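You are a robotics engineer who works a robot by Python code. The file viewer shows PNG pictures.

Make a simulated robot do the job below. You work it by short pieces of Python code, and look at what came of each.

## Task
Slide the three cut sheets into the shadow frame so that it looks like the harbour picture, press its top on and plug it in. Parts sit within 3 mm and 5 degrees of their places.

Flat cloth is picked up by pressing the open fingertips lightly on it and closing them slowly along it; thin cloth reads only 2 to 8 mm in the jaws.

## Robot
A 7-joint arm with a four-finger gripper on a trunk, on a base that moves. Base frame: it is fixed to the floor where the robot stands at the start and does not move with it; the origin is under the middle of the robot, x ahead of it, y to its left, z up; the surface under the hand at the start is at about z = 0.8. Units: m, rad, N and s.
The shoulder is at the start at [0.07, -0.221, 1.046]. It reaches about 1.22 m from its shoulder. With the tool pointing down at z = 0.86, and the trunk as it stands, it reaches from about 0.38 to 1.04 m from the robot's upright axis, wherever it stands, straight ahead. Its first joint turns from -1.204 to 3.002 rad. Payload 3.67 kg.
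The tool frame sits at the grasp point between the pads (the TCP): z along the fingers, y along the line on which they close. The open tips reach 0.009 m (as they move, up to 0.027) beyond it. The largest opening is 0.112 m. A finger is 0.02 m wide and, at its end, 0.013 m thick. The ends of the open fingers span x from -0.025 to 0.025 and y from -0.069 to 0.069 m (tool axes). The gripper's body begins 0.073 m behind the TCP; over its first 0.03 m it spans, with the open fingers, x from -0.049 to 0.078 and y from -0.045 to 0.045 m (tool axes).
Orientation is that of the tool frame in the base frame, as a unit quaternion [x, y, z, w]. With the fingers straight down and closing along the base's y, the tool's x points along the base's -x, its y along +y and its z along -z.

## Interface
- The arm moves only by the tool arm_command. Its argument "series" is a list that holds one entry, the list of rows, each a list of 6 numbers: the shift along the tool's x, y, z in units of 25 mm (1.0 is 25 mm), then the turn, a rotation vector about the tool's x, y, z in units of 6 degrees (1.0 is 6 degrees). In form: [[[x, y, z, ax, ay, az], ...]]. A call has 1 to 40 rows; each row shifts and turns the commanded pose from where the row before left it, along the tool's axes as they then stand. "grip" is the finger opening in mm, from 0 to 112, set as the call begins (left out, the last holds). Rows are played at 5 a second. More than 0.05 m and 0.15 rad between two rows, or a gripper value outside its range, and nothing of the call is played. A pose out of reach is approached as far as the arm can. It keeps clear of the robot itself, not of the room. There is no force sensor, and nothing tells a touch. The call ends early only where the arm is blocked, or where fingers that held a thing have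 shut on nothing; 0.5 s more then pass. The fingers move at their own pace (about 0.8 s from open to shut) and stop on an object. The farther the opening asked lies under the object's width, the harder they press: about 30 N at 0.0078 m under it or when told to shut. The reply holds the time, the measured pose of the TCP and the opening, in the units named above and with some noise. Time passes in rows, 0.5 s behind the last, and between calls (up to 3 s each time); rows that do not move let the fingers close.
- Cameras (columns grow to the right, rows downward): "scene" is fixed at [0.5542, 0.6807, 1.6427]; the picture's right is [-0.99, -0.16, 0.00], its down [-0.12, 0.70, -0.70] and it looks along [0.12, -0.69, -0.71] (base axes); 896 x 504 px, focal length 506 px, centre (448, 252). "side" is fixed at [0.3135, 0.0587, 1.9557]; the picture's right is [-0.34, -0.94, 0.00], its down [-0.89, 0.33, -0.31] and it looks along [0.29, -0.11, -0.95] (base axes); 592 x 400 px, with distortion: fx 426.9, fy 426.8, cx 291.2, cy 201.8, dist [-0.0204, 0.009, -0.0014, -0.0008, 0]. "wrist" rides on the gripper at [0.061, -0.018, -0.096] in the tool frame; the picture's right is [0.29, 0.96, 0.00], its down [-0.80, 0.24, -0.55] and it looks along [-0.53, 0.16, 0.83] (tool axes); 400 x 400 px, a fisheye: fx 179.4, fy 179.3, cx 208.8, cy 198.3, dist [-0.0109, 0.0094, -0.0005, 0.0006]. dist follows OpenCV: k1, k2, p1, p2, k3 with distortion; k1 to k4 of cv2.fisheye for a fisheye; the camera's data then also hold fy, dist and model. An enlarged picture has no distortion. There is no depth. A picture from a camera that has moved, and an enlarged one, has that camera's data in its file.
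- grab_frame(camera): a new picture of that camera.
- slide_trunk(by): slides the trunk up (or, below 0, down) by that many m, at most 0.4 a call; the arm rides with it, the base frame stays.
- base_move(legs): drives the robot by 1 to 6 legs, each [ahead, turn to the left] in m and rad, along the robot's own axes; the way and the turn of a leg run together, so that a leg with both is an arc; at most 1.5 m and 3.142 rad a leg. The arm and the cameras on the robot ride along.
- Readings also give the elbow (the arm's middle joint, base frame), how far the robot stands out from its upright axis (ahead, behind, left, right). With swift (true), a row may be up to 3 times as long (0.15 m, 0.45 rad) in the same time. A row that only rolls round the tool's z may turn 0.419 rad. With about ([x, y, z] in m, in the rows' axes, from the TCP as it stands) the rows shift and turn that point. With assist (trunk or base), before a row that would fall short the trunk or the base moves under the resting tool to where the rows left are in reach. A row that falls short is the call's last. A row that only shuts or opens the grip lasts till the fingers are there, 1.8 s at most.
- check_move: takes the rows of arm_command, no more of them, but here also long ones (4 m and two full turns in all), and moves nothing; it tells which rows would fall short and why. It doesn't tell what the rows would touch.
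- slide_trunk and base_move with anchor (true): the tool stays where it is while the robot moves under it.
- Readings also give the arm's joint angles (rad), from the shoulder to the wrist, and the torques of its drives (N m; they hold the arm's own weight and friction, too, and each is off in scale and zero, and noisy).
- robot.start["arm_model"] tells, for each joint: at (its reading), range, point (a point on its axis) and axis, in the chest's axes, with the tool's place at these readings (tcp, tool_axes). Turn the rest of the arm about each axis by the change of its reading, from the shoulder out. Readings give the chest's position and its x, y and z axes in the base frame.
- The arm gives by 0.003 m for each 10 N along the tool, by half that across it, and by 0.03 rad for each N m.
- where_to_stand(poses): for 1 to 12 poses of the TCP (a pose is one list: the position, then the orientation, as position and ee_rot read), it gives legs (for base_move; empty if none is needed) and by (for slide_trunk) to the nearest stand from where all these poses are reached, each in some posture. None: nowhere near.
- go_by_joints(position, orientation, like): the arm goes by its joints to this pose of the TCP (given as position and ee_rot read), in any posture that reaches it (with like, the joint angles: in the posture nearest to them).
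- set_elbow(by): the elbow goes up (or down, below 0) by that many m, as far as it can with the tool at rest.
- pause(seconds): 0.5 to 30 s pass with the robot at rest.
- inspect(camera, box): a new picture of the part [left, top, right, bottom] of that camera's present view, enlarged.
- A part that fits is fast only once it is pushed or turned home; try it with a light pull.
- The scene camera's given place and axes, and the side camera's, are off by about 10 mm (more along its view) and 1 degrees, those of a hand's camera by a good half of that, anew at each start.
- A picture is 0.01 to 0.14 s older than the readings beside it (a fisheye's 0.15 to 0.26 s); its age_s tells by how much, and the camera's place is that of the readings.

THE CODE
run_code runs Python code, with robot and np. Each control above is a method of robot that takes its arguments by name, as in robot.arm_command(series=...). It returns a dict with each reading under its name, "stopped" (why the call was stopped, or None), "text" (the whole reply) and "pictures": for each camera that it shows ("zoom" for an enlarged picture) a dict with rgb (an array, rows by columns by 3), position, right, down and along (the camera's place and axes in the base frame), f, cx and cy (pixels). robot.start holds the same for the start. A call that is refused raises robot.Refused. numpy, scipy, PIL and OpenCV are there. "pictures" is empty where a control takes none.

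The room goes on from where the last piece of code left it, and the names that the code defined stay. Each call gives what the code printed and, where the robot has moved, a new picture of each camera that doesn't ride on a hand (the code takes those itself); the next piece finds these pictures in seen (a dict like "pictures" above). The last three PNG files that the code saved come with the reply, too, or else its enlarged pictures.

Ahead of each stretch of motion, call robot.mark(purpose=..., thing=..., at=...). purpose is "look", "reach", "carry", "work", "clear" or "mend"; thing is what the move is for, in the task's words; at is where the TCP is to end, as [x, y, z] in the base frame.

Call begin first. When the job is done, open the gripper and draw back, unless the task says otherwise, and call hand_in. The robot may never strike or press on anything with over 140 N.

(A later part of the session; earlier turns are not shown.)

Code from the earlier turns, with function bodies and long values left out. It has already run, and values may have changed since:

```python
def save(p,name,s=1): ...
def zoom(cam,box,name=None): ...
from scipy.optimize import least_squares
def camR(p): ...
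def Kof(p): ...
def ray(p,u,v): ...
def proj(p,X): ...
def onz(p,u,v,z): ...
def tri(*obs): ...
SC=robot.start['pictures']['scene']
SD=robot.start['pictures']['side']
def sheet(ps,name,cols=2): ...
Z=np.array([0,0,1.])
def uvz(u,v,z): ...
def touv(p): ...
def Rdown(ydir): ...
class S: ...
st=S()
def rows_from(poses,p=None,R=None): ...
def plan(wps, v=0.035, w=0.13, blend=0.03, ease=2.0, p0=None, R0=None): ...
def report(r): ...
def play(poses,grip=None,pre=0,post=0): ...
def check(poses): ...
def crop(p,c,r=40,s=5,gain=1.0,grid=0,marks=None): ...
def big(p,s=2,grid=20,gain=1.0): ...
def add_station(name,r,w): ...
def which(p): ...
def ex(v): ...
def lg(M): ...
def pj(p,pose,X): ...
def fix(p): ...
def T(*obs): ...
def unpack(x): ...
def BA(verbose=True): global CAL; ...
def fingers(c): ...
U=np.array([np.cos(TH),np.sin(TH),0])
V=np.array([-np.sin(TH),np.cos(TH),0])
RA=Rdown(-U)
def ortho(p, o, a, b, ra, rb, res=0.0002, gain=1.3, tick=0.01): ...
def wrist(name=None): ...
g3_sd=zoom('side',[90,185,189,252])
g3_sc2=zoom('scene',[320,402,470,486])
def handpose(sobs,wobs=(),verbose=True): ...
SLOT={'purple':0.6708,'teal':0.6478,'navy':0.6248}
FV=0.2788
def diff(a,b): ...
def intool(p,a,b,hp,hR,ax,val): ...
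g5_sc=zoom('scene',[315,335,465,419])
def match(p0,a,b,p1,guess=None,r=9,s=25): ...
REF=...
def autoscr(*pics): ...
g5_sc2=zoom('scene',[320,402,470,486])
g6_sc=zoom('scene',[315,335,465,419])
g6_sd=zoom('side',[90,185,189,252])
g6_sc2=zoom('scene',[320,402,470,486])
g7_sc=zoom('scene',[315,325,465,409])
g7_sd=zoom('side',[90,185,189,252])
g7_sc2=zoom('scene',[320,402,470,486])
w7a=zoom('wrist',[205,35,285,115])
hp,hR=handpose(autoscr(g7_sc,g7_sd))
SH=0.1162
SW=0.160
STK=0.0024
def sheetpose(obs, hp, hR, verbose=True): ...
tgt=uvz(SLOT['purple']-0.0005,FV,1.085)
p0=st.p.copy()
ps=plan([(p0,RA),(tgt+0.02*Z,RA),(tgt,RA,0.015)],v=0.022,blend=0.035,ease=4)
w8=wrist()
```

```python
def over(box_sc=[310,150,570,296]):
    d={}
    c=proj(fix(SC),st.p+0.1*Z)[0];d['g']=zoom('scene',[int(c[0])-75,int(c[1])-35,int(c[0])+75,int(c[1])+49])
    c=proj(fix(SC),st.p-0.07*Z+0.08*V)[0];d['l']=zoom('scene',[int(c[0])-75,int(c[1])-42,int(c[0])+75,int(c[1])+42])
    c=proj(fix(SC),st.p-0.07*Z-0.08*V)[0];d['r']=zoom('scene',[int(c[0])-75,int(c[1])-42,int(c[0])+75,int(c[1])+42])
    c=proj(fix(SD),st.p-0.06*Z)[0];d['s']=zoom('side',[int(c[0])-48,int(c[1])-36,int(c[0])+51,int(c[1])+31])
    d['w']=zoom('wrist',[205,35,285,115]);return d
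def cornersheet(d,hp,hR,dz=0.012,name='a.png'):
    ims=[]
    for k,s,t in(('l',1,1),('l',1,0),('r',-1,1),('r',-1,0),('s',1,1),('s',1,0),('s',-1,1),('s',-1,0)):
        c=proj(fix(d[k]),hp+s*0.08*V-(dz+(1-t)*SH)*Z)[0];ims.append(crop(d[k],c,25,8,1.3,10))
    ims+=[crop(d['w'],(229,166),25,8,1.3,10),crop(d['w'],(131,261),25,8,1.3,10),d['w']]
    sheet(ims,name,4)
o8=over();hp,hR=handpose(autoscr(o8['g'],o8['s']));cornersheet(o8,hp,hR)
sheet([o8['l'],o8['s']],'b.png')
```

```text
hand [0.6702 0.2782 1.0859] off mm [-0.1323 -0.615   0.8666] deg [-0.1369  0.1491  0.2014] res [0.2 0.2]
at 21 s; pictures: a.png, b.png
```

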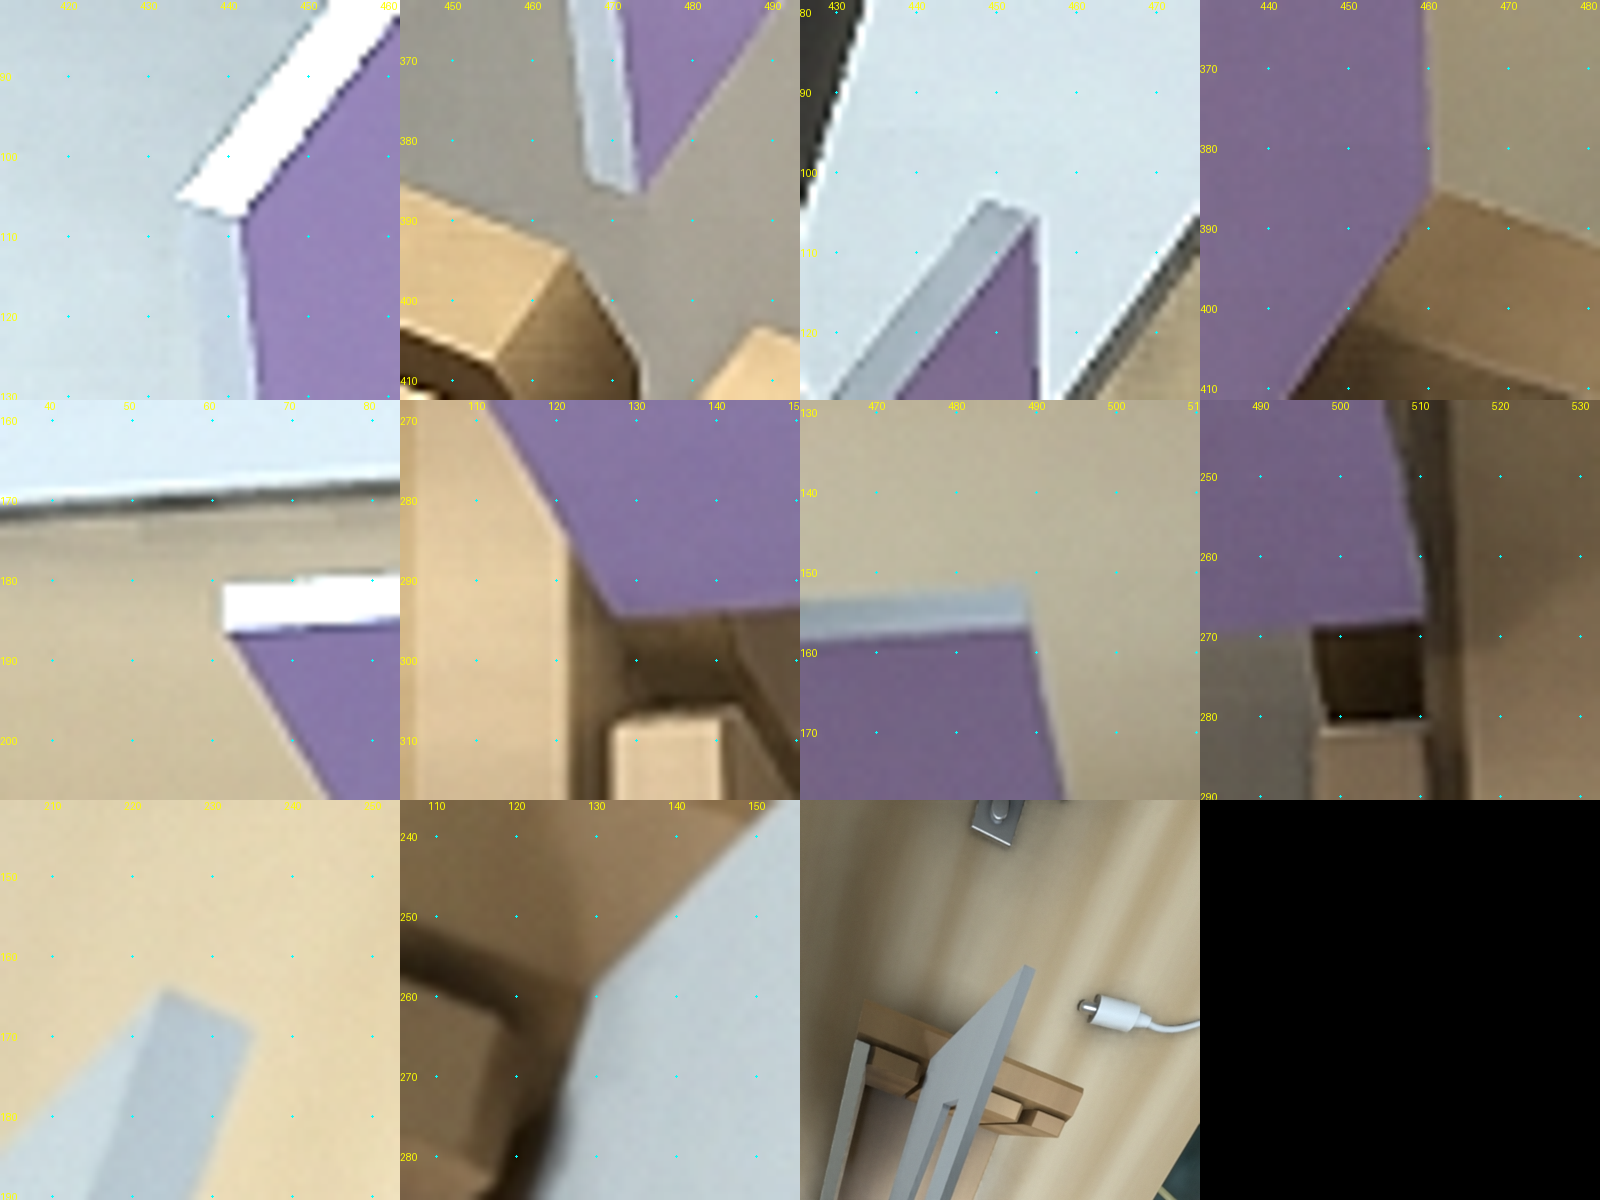

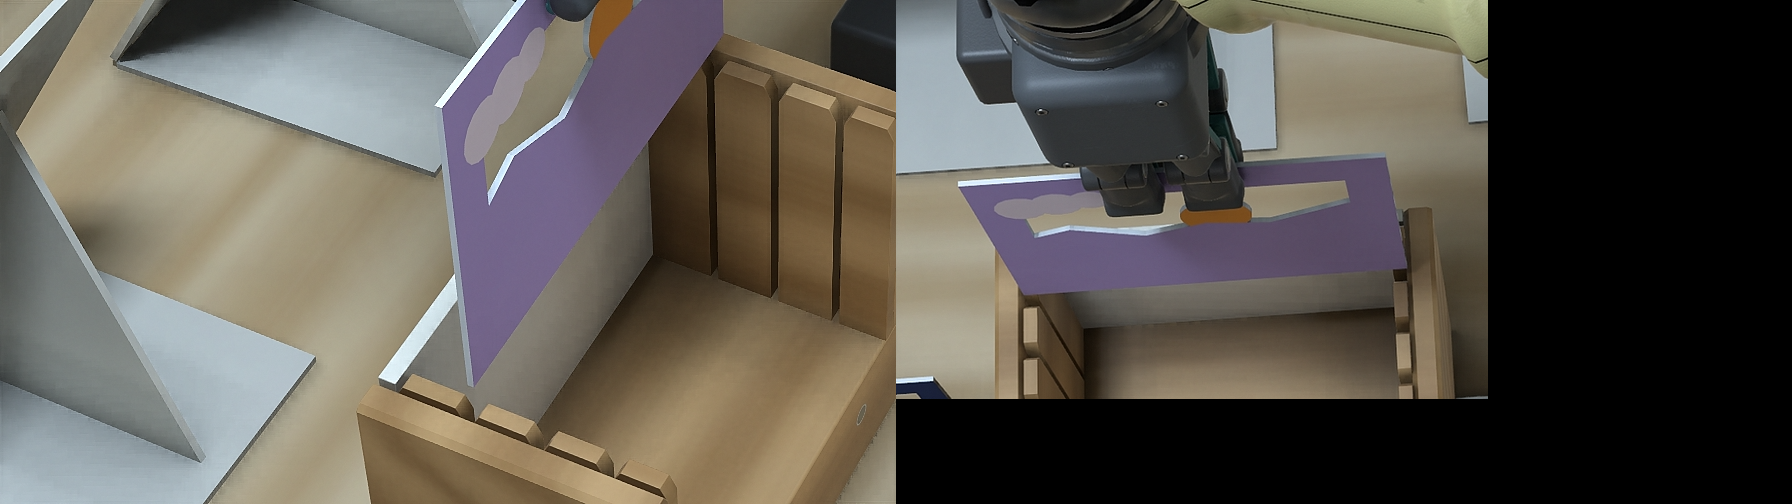

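```python
d=o8
REF['side']=[(d['s'],-1,1,145,111.5),(d['s'],1,1,265,103.5),(d['s'],-1,0,171,164.5),(d['s'],1,0,286,157)]
hp,hR=handpose(autoscr(d['g'],d['s']))
cS,RS=sheetpose([(d['l'],1,1,0,438,106.3),(d['l'],1,0,-1,473.7,386.8),(d['r'],-1,1,0,451.8,104.3),(d['r'],-1,0,-1,460.7,385),(d['s'],1,1,0,61.7,183.4),(d['s'],1,0,-1,127.6,294.8),(d['s'],-1,1,0,488.8,154),(d['s'],-1,0,-1,510.7,268),(d['w'],-1,1,0,229.5,166.3),(d['w'],-1,0,1,129.3,259.5)],hp,hR)
print('rib2 L top back outer corner',touv(onz(fix(d['s']),127,307.7,0.9475)),'rib2 R',touv(onz(fix(d['s']),510.7,282.3,0.9475)))
print('rib1 L front corners',touv(onz(fix(d['l']),455,407.5,0.9475)),touv(onz(fix(d['l']),464.6,393.8,0.9475)),'rib2 back inner',touv(onz(fix(d['l']),488,403,0.9475)))
```

```text
hand [0.6703 0.2781 1.0858] off mm [ 0.0046 -0.7131  0.8084] deg [-0.1275  0.1377  0.1923] res [-0.1 -0.1  0.1  0.3 -0.1 -0.5  0.7  0.8 -0.6 -0.1]
top c [0.6704 0.2771 1.0734] rel hand mm [  0.0703  -1.0022 -12.3955] deg [-0.0812 -0.0931  0.0273] res [ 0.4 -1.2  0.3  0.2  0.6 -1.5 -0.2  1.   0.7 -0.3  1.3 -0.1  0.4 -0.2  0.7 -0.  -0.5  1.4 -0.5 -0.2]
 bottom L [0.6705 0.3569 0.9571] R [0.6706 0.1969 0.9573]
rib2 L top back outer corner [0.6673 0.3598 0.9475] rib2 R [0.6668 0.198  0.9475]
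rib1 L front corners [0.6749 0.3595 0.9475] [0.675  0.3539 0.9475] rib2 back inner [0.6672 0.3539 0.9475]
at 21 s; pictures: none, as the robot has not moved
```

```python
pA=st.p+uvz(0.0005,0.002,-0.005);tgt=pA-0.017*Z
robot.mark(purpose='carry',thing='purple cut sheet',at=tgt.tolist())
play(plan([(pA,RA),(tgt,RA)],v=0.004,blend=0.002,ease=1))
w9=wrist();d=o9=over();hp,hR=handpose(autoscr(d['g'],d['s']))
print(match(o8['w'],229.5,166.3,d['w']))
sheet([d['l'],d['s'],d['r'],d['w']],'b.png')
```

```text
t 22.4 stop None uvz [0.6701 0.279  1.0631] err mm [-0.6856 -1.8061  0.1   ] rot err deg(uvz) [-0.0916  0.069   0.2514] gap 0.0019
  q [2.494, 0.084, 0.754, 1.574, -0.527, -1.166, -0.457] tau [42.28, 8.53, 9.61, -17.28, -0.23, 0.16, -0.06]
  cam-derived err mm [0.6812 2.1735 0.2452] rot [-0.0894  0.1258  0.2165]
hand [0.6712 0.281  1.0641] off mm [0.4412 0.2114 1.056 ] deg [-0.086   0.1084  0.2163] res [ 0.3  0.5  0.3 -0.2  0.1 -0.7  0.5  0.7 -0.8 -0.1]
(np.float64(229.7994959652424), np.float64(166.50422710478307), np.float32(0.98165166))
at 22 s; pictures: scene, side, b.png
```

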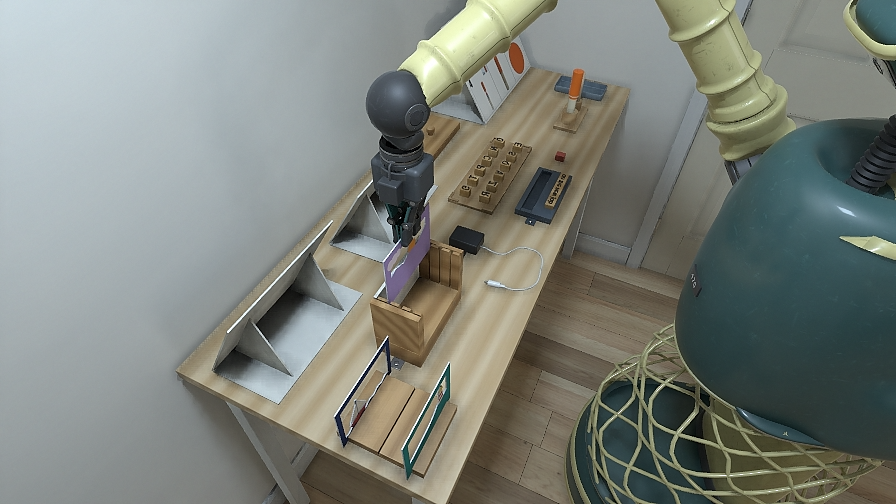

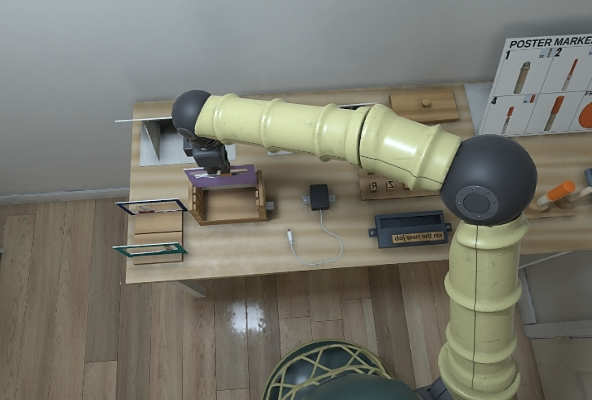

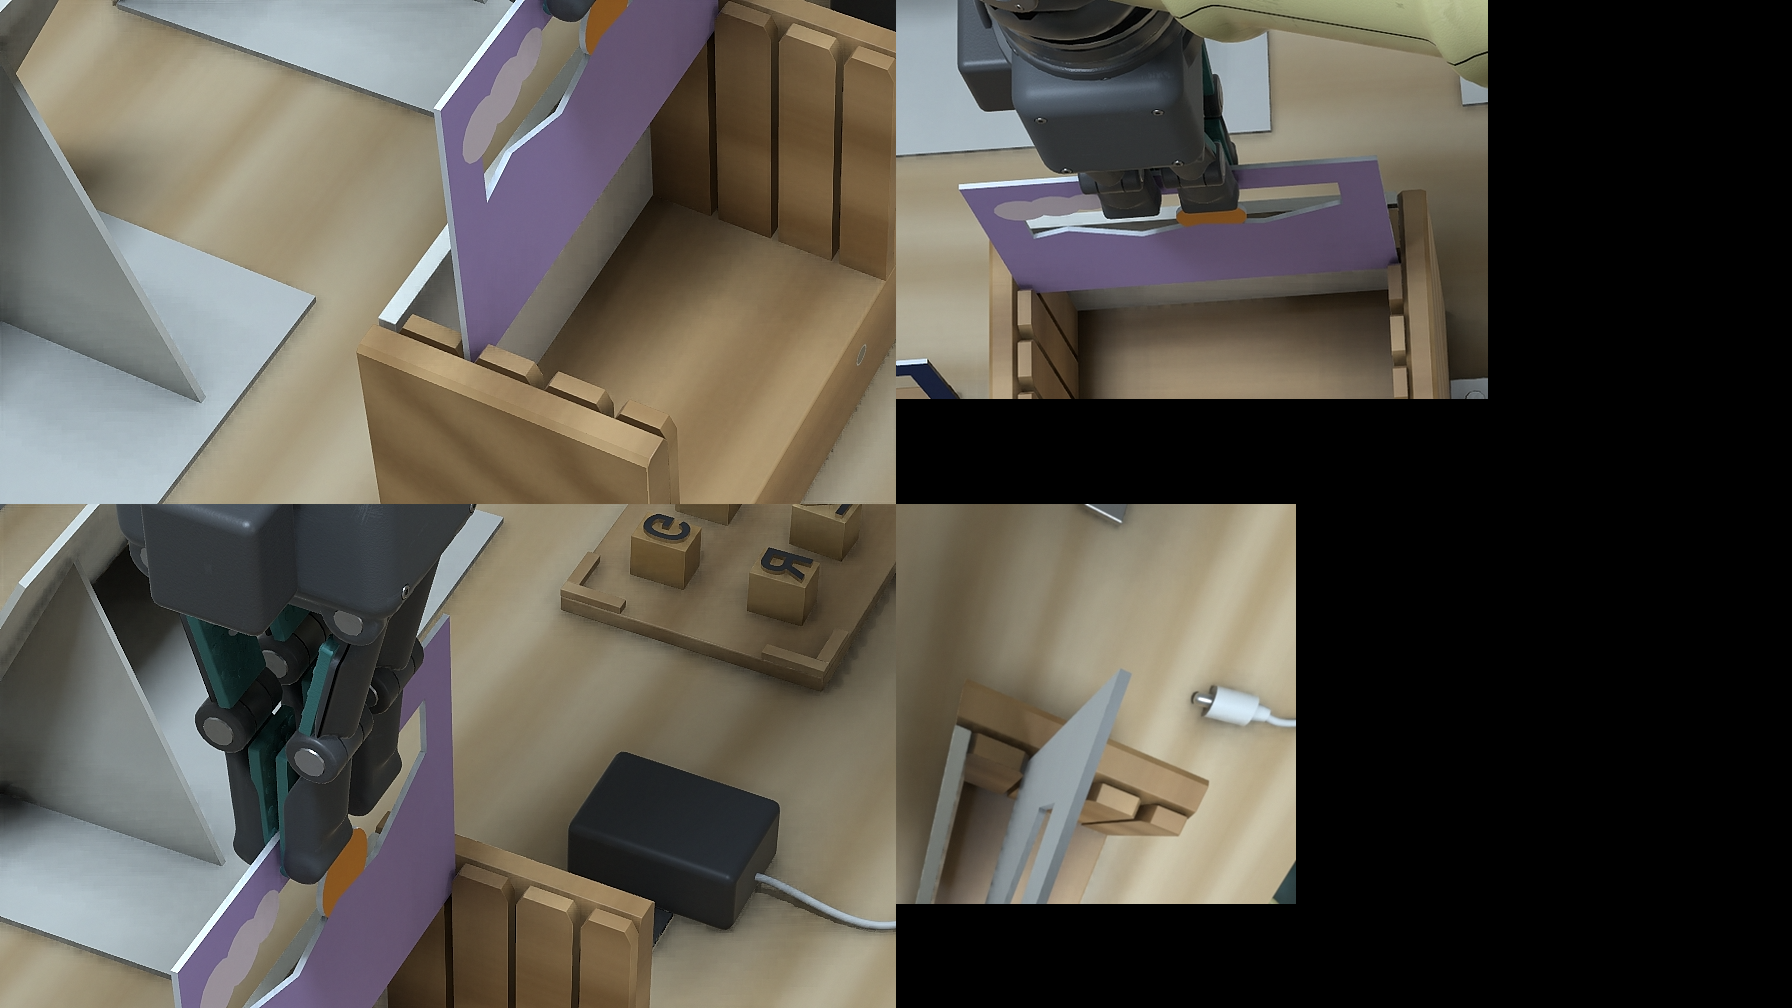

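```python
pA=st.p+uvz(0,-0.001,-0.008);tgt=st.p+uvz(0,-0.001,-0.0918)
robot.mark(purpose='carry',thing='purple cut sheet',at=tgt.tolist())
play(plan([(pA,RA),(tgt+0.008*Z,RA),(tgt,RA,0.005)],v=0.009,blend=0.002,ease=1))
w10=wrist();d=o10=over();hp,hR=handpose(autoscr(d['g'],d['s']))
print(match(o8['w'],229.5,166.3,d['w']))
sheet([d['l'],d['s'],d['r'],d['w']],'b.png')
```

```text
t 25.1 stop None uvz [0.6706 0.2791 0.9731] err mm [-0.2051 -0.6681  1.9   ] rot err deg(uvz) [-0.0916  0.069   0.0908] gap 0.0019
  q [2.421, 0.063, 0.71, 1.648, -0.578, -1.019, -0.419] tau [44.09, 9.01, 8.2, -15.58, -0.4, 0.19, 0.06]
  cam-derived err mm [ 1.4207 -0.58    1.8362] rot [-0.0974  0.1248  0.0561]
hand [0.6701 0.2809 0.9733] off mm [-0.7251  1.0675  2.107 ] deg [0.0593 0.2035 0.1363] res [  1.8   0.8  -5.1   2.6  -5.1   2.3  16.5 -11.2  -5.8   2.7]
(np.float64(207.76057341694832), np.float64(165.28419163748623), np.float32(0.8026776))
at 25 s; pictures: scene, side, b.png
```

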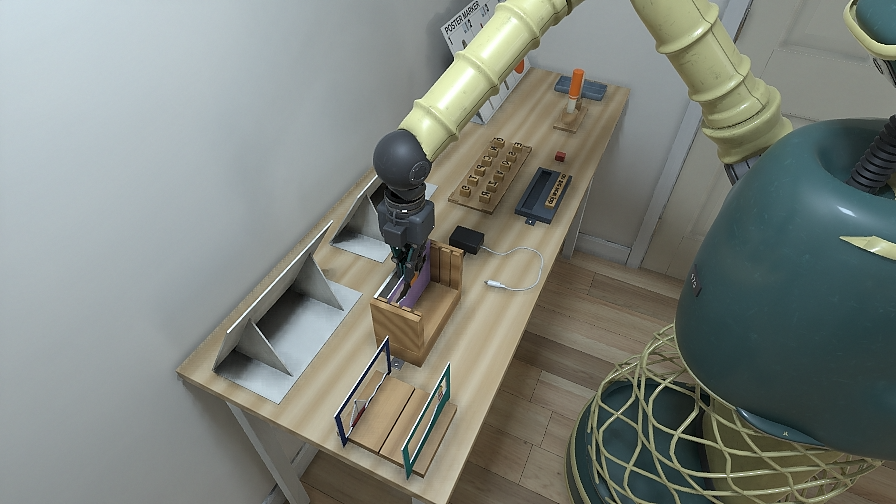

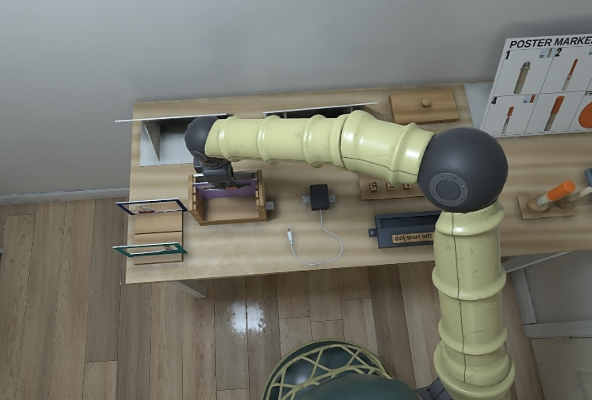

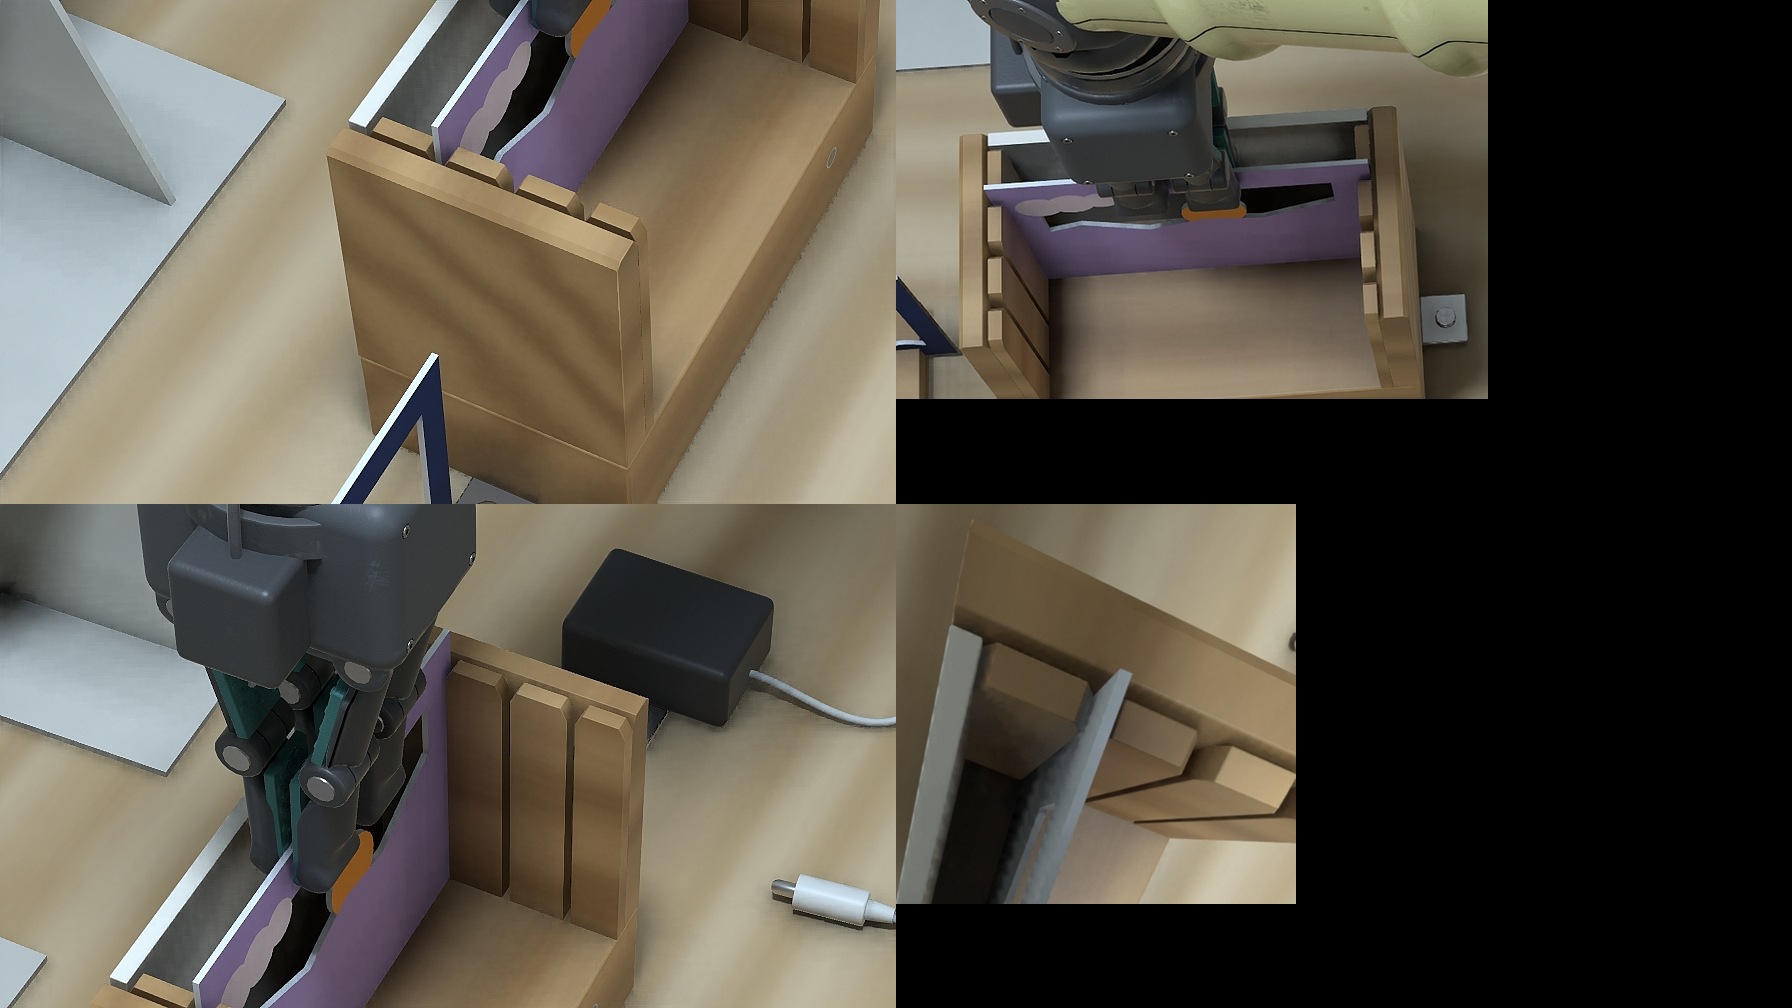

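```python
print('top L',T((d['l'],435,126),(d['s'],89,187)),'top R',T((d['r'],447,126),(d['s'],471,161)))
robot.mark(purpose='clear',thing='purple cut sheet',at=(st.p+0.04*Z).tolist())
play([],grip=16,post=1)
tgt=uvz(0.5308,0.4836,0.9345)
robot.mark(purpose='reach',thing='teal cut sheet',at=tgt.tolist())
p0=st.p.copy();p0[2]=1.025;p1=tgt.copy();p1[2]=1.0
play(plan([(p0,RA,0.025),(p1,RA),(tgt+0.02*Z,RA,0.025),(tgt,RA,0.012)],blend=0.028,ease=1.5))
w11=wrist()
def at_rack():
    d={};c=proj(fix(SC),st.p+0.06*Z)[0];d['g']=zoom('scene',[int(c[0])-75,int(c[1])-40,int(c[0])+75,int(c[1])+44])
    c=proj(fix(SD),st.p)[0];d['s']=zoom('side',[int(c[0])-50,int(c[1])-34,int(c[0])+49,int(c[1])+33]);d['w']=zoom('wrist',[205,35,285,115]);d['l']=zoom('scene',[320,402,470,486]);return d
REF_frame=REF['side'];REF_rack=[(g3_sd,-1,1,151.5,227.5),(g3_sd,1,1,258,220)];REF['side']=REF_rack
d=at_rack();hp,hR=handpose(autoscr(d['g'],d['s']));sheet([d['g'],d['s'],d['l'],w11],'a.png')
```

```text
top L (array([0.6715, 0.3582, 0.9592]), [0.0, 0.0]) top R (array([0.6712, 0.1986, 0.9594]), [0.0, 0.0])
t 25.7 stop None uvz [0.6704 0.2793 0.9715] err mm [-0.3564 -0.5035  0.3   ] rot err deg(uvz) [-0.1831  0.1379  0.0908] gap 0.0158
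  q [2.419, 0.061, 0.71, 1.646, -0.578, -1.019, -0.419] tau [44.17, 8.03, 9.31, -15.7, -0.3, -0.02, 0.0]
t 29.3 stop None uvz [0.5294 0.4821 0.9327] err mm [-1.3545 -1.4513 -1.8   ] rot err deg(uvz) [-0.0916  0.069   0.0908] gap 0.0158
  q [2.346, -0.264, 0.883, 1.461, -0.532, -1.03, -0.176] tau [41.95, 20.46, 8.21, -16.09, -0.19, -0.03, -0.01]
  cam-derived err mm [ 0.8701  0.7355 -0.9926] rot [-0.1573  0.2328  0.1863]
hand [0.5314 0.4823 0.9311] off mm [ 0.6409 -1.2748 -3.425 ] deg [-0.1534  0.1582  0.1589] res [ 2.8  1.  -8.5 -5.8  7.1  1.2]
at 29 s; pictures: scene, side, a.png
```

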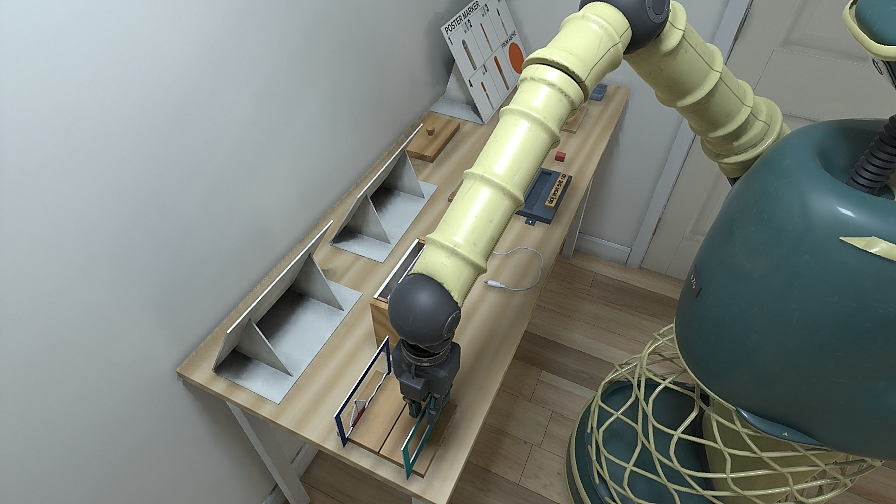

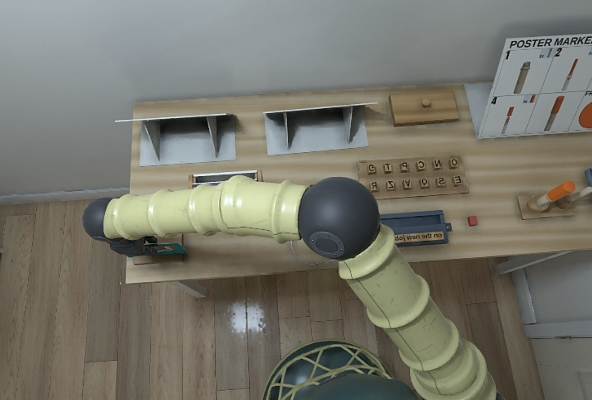

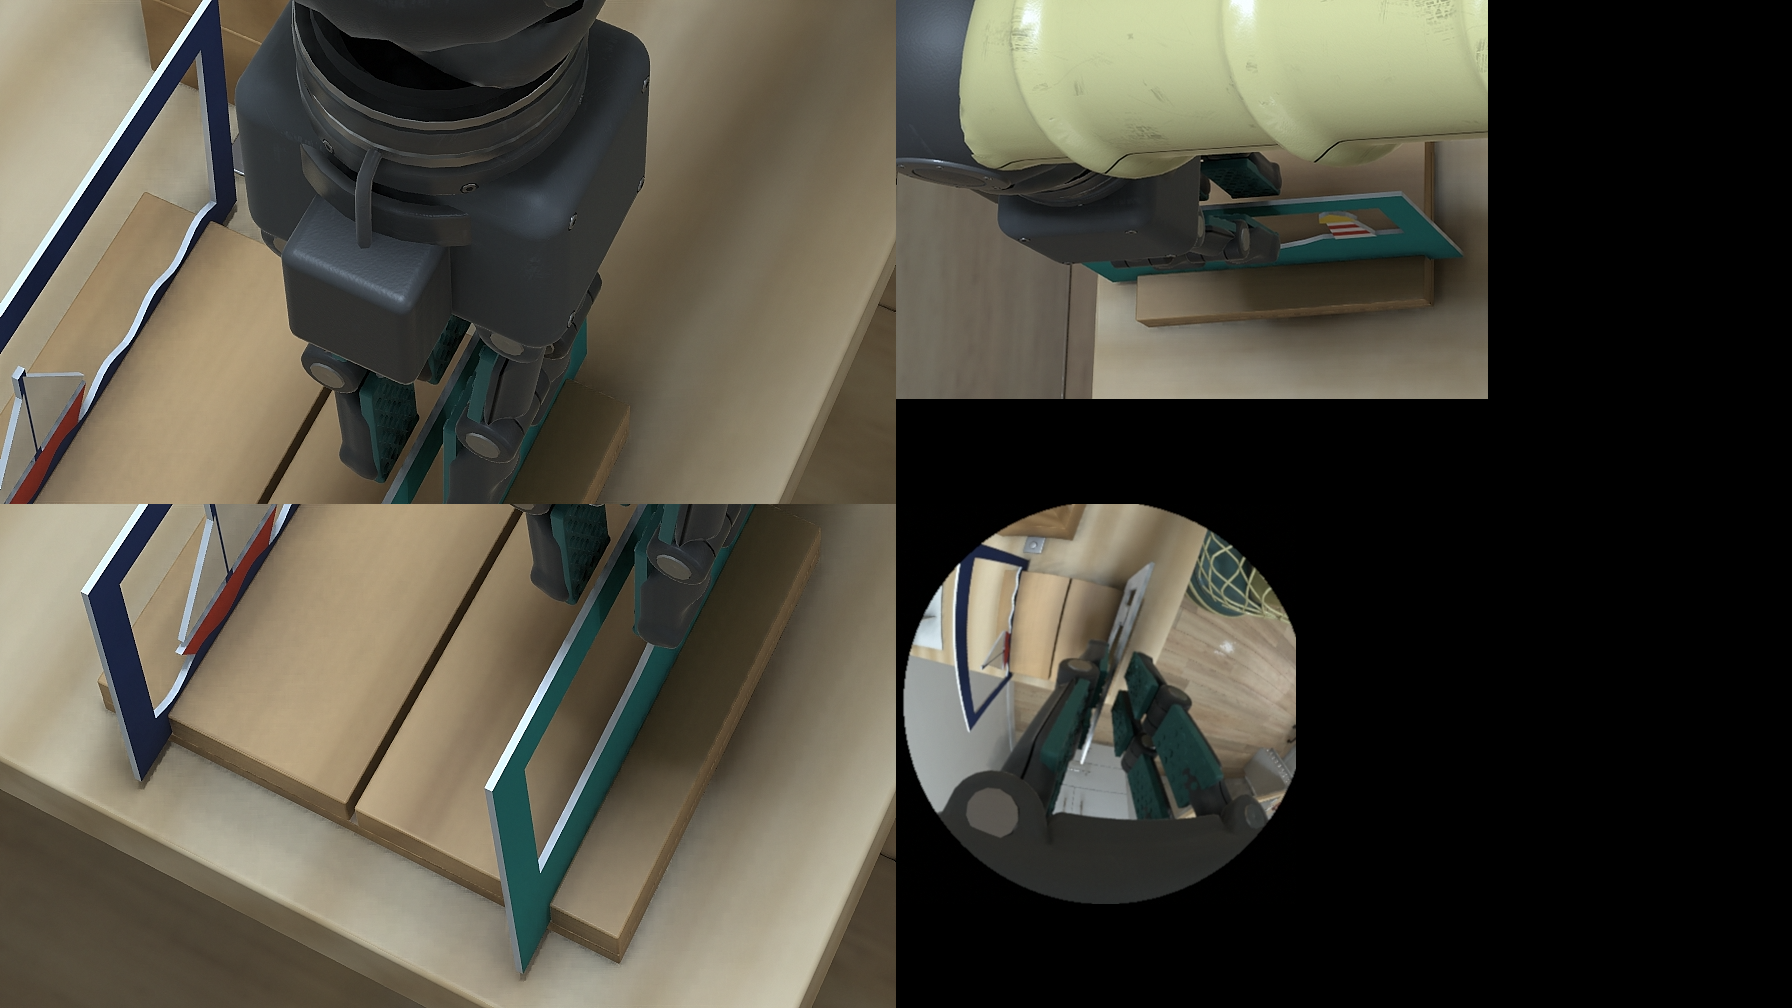

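```python
hp,hR=handpose([(d['g'],-1,1,573,220.5),(d['g'],-1,0,571,319),(d['g'],1,0,641,186),(d['s'],-1,1,128,239),(d['s'],1,1,237,232)])
du=0.5311-touv(hp)[0];print(du)
play([(st.p+du*U,RA)],grip=0,post=2)
tgt=st.p+0.021*Z-0.0004*U
robot.mark(purpose='carry',thing='teal cut sheet',at=tgt.tolist())
play(plan([(tgt,RA)],v=0.0035,ease=1))
w12=wrist();d=at_rack();sheet([d['g'],d['s'],d['l'],d['w']],'a.png')
```

```text
hand [0.5314 0.4836 0.9329] off mm [ 0.5574  0.0287 -1.5556] deg [-0.0499  0.1963  0.0979] res [-0.2  1.5  0.4  0.  -0.4 -2.1  1.4  1.2 -1.4 -0.2]
-0.0002573504340849242
t 30.2 stop None uvz [0.5299 0.4843 0.9347] err mm [-0.6884  0.7471  0.2   ] rot err deg(uvz) [-0.1831  0.1379  0.0908] gap 0.002
  q [2.346, -0.264, 0.883, 1.461, -0.532, -1.03, -0.176] tau [41.06, 21.08, 8.3, -16.37, -0.29, -0.12, 0.08]
t 32.1 stop None uvz [0.5296 0.4832 0.955 ] err mm [-0.4928 -0.3521 -0.5   ] rot err deg(uvz) [-0.0226  0.1605  0.0908] gap 0.002
  q [2.365, -0.255, 0.895, 1.45, -0.52, -1.059, -0.185] tau [42.22, 21.13, 7.96, -15.99, -0.14, -0.12, 0.01]
  cam-derived err mm [0.1626 0.4772 1.1885] rot [-0.0457  0.1182  0.0222]
at 32 s; pictures: scene, side, a.png
```

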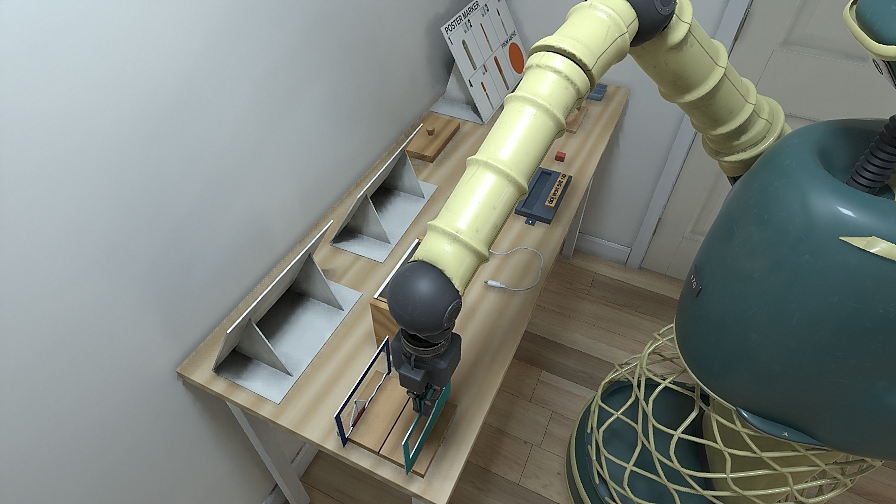

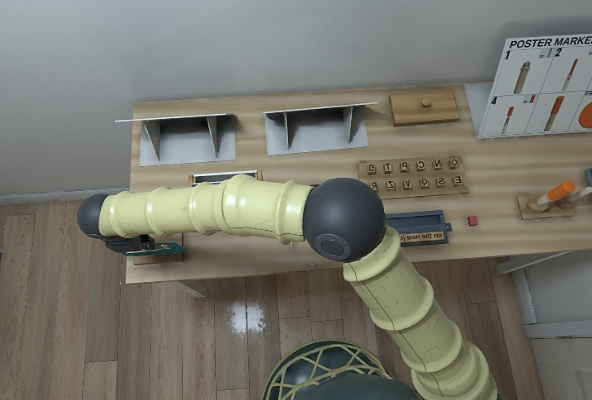

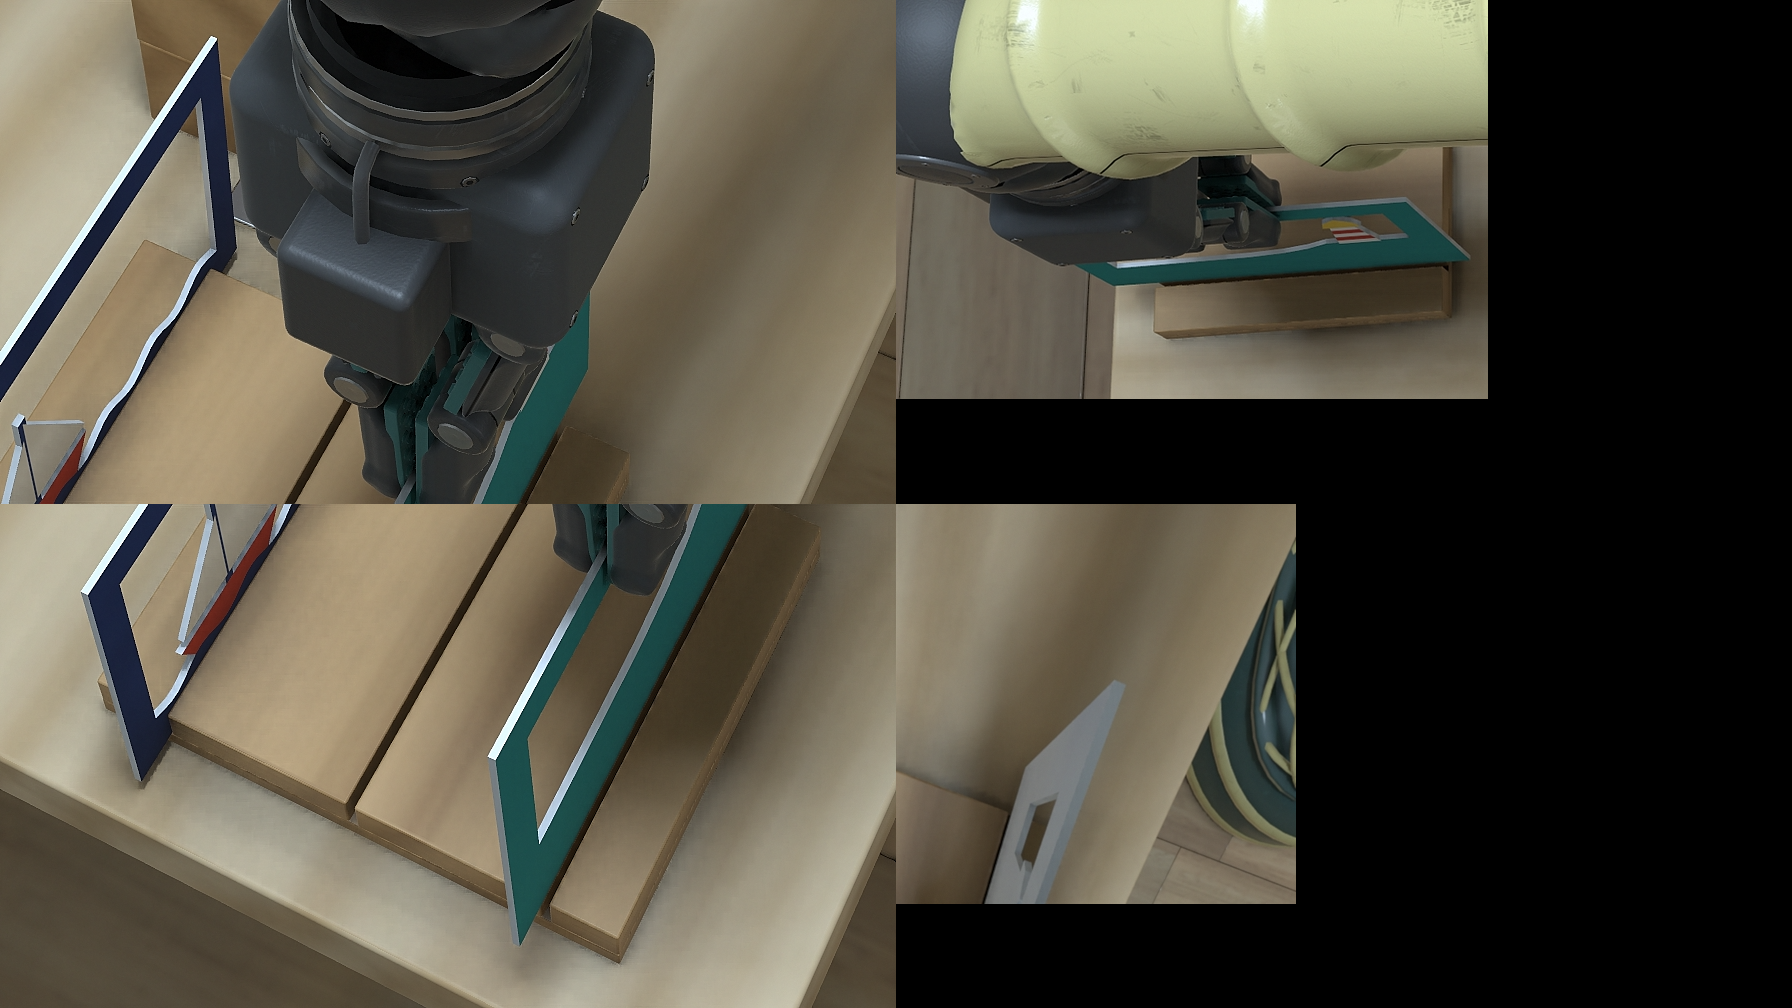

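```python
hp,hR=handpose([(d['g'],-1,1,576,216.5),(d['g'],-1,0,574,318),(d['g'],1,0,645,182),(d['s'],-1,1,119,240),(d['s'],1,1,230,233)])
cS,RS=sheetpose([(d['l'],1,1,0,493,254),(d['l'],1,0,-1,521,442),(d['g'],-1,0,-1,588,366),(d['s'],-1,1,0,511,200),(d['s'],-1,0,-1,574,260),(d['s'],1,0,-1,219,286),(d['w'],-1,1,0,224,179),(d['w'],-1,0,1,128,263)],hp,hR)
rel=cS-touv(hp)
SLOT={'purple':0.6711,'teal':0.6481,'navy':0.6251};FV=0.2788
tgt=uvz(SLOT['teal']-0.0003,FV-rel[1]+0.0003,0.9565+SH-rel[2]-0.0008)
robot.mark(purpose='carry',thing='teal cut sheet',at=tgt.tolist())
p0=st.p.copy();p0[2]=tgt[2]+0.02
play(plan([(p0,RA),(tgt+0.02*Z,RA),(tgt,RA,0.015)],v=0.024,blend=0.035,ease=4))
w13=wrist();REF['side']=REF_frame;d=o13=over();hp,hR=handpose(autoscr(d['g'],d['s']));cornersheet(d,hp,hR,-rel[2])
```

```text
hand [0.5308 0.4841 0.9558] off mm [0.6408 0.5235 0.3342] deg [-0.0574  0.1354  0.0453] res [ 0.1 -0.6  0.1  0.5  0.5  0.4  0.9  0.4 -0.9 -1.2]
top c [0.5305 0.4843 0.9419] rel hand mm [ -0.3202   0.1335 -13.9548] deg [-0.0959 -0.0373  0.0642] res [ 0.9 -1.1  0.3 -1.6  0.2  1.3 -1.1 -0.6  1.4 -0.5 -0.1  0.1 -0.4  1.   0.1  0.1]
 bottom L [0.5304 0.5641 0.8255] R [0.5306 0.4041 0.8258]
t 36.8 stop None uvz [0.6478 0.2777 1.0861] err mm [ 0.0089 -1.283   0.2452] rot err deg(uvz) [-0.0916  0.069   0.0908] gap 0.002
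  q [2.496, 0.134, 0.84, 1.606, -0.586, -1.215, -0.38] tau [42.16, 6.85, 10.07, -15.95, -0.36, -0.02, 0.09]
  cam-derived err mm [ 1.2442  0.2718 -0.3073] rot [-0.0769  0.0917  0.0863]
hand [0.6486 0.2782 1.0871] off mm [ 0.755  -0.8052  1.2453] deg [-0.0574  0.0885  0.0811] res [-0.2  0.4  0.2  0.1 -0.2 -0.3  0.6  0.7 -0.2 -0.3]
at 37 s; pictures: scene, side, a.png
```

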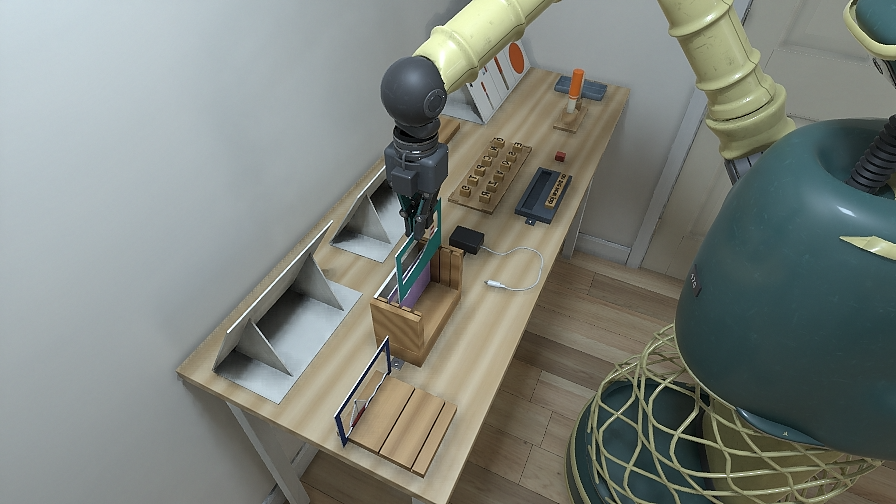

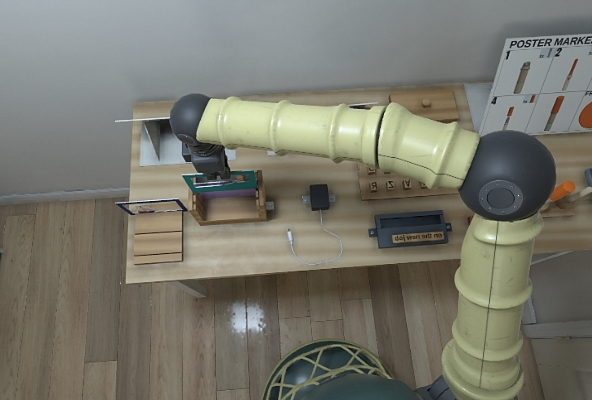

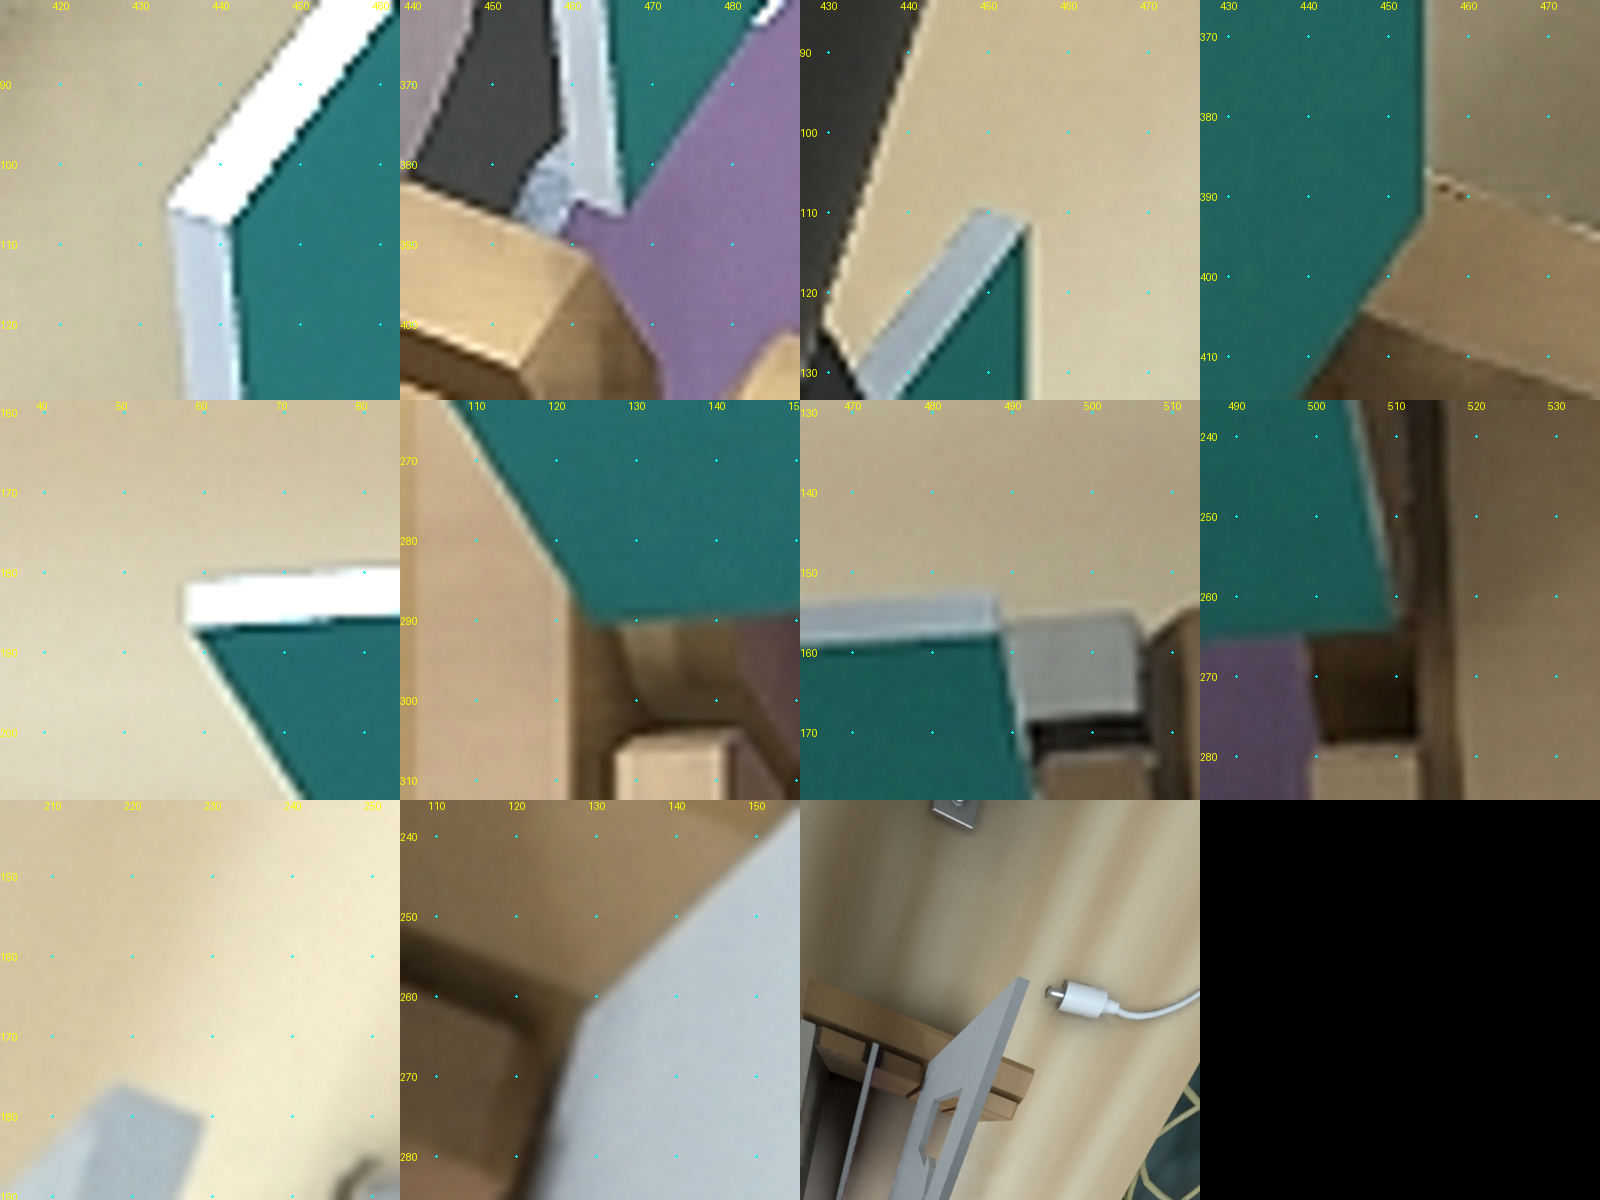

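```python
cS,RS=sheetpose([(d['l'],1,1,0,437.4,106.3),(d['l'],1,0,-1,466.5,386.8),(d['r'],-1,1,0,452,110.3),(d['r'],-1,0,-1,454.3,392.3),(d['s'],1,1,0,57.7,184.4),(d['s'],1,0,-1,124.6,290.8),(d['s'],-1,1,0,488.2,154.8),(d['s'],-1,0,-1,510,264),(d['w'],-1,1,0,224,178),(d['w'],-1,0,1,128.3,262.5)],hp,hR)
cb=cS+RS@[0,0,-SH];e=np.array([SLOT['teal'],FV])-cb[:2];print(e)
assert np.abs(e).max()<0.003
pA=st.p+uvz(e[0]-0.0003,e[1]-0.0008,-0.005);tgt=pA-0.017*Z
robot.mark(purpose='carry',thing='teal cut sheet',at=tgt.tolist())
play(plan([(pA,RA),(tgt,RA)],v=0.004,blend=0.002,ease=1))
w14=wrist();d=o14=over();hp,hR=handpose(autoscr(d['g'],d['s']))
print(match(o13['w'],224,178,d['w']))
sheet([d['l'],d['s'],d['r'],d['w']],'b.png')
```

```text
top c [0.6485 0.2783 1.0732] rel hand mm [ -0.0878   0.1096 -13.8555] deg [-0.0098 -0.1059 -0.0117] res [ 0.8 -1.1  0.4 -0.   0.5 -1.2  0.4  0.2  1.6 -0.5  1.5 -0.5  0.5 -0.2  0.6 -0.3 -0.7  1.7 -0.6  0.9]
 bottom L [0.6487 0.3583 0.957 ] R [0.6487 0.1983 0.9571]
[-0.0006  0.0005]
t 38.6 stop None uvz [0.6476 0.2767 1.0641] err mm [ 0.6589 -2.0351  0.2452] rot err deg(uvz) [-0.0226  0.1605  0.0908] gap 0.002
  q [2.484, 0.131, 0.826, 1.63, -0.595, -1.176, -0.372] tau [41.56, 7.77, 9.44, -16.27, -0.32, -0.23, 0.02]
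  cam-derived err mm [1.8239 0.237  0.2989] rot [-0.0775  0.1134  0.1173]
hand [0.6473 0.279  1.0659] off mm [0.4205 0.3237 2.0028] deg [0.1749 0.0787 0.0786] res [-1.3 -0.3 -4.6 -0.4 -4.6 -0.6 16.3  2.8 -5.4 -0.2]
(np.float64(224.43935969471931), np.float64(178.1781361103058), np.float32(0.9605721))
at 39 s; pictures: scene, side, b.png
```

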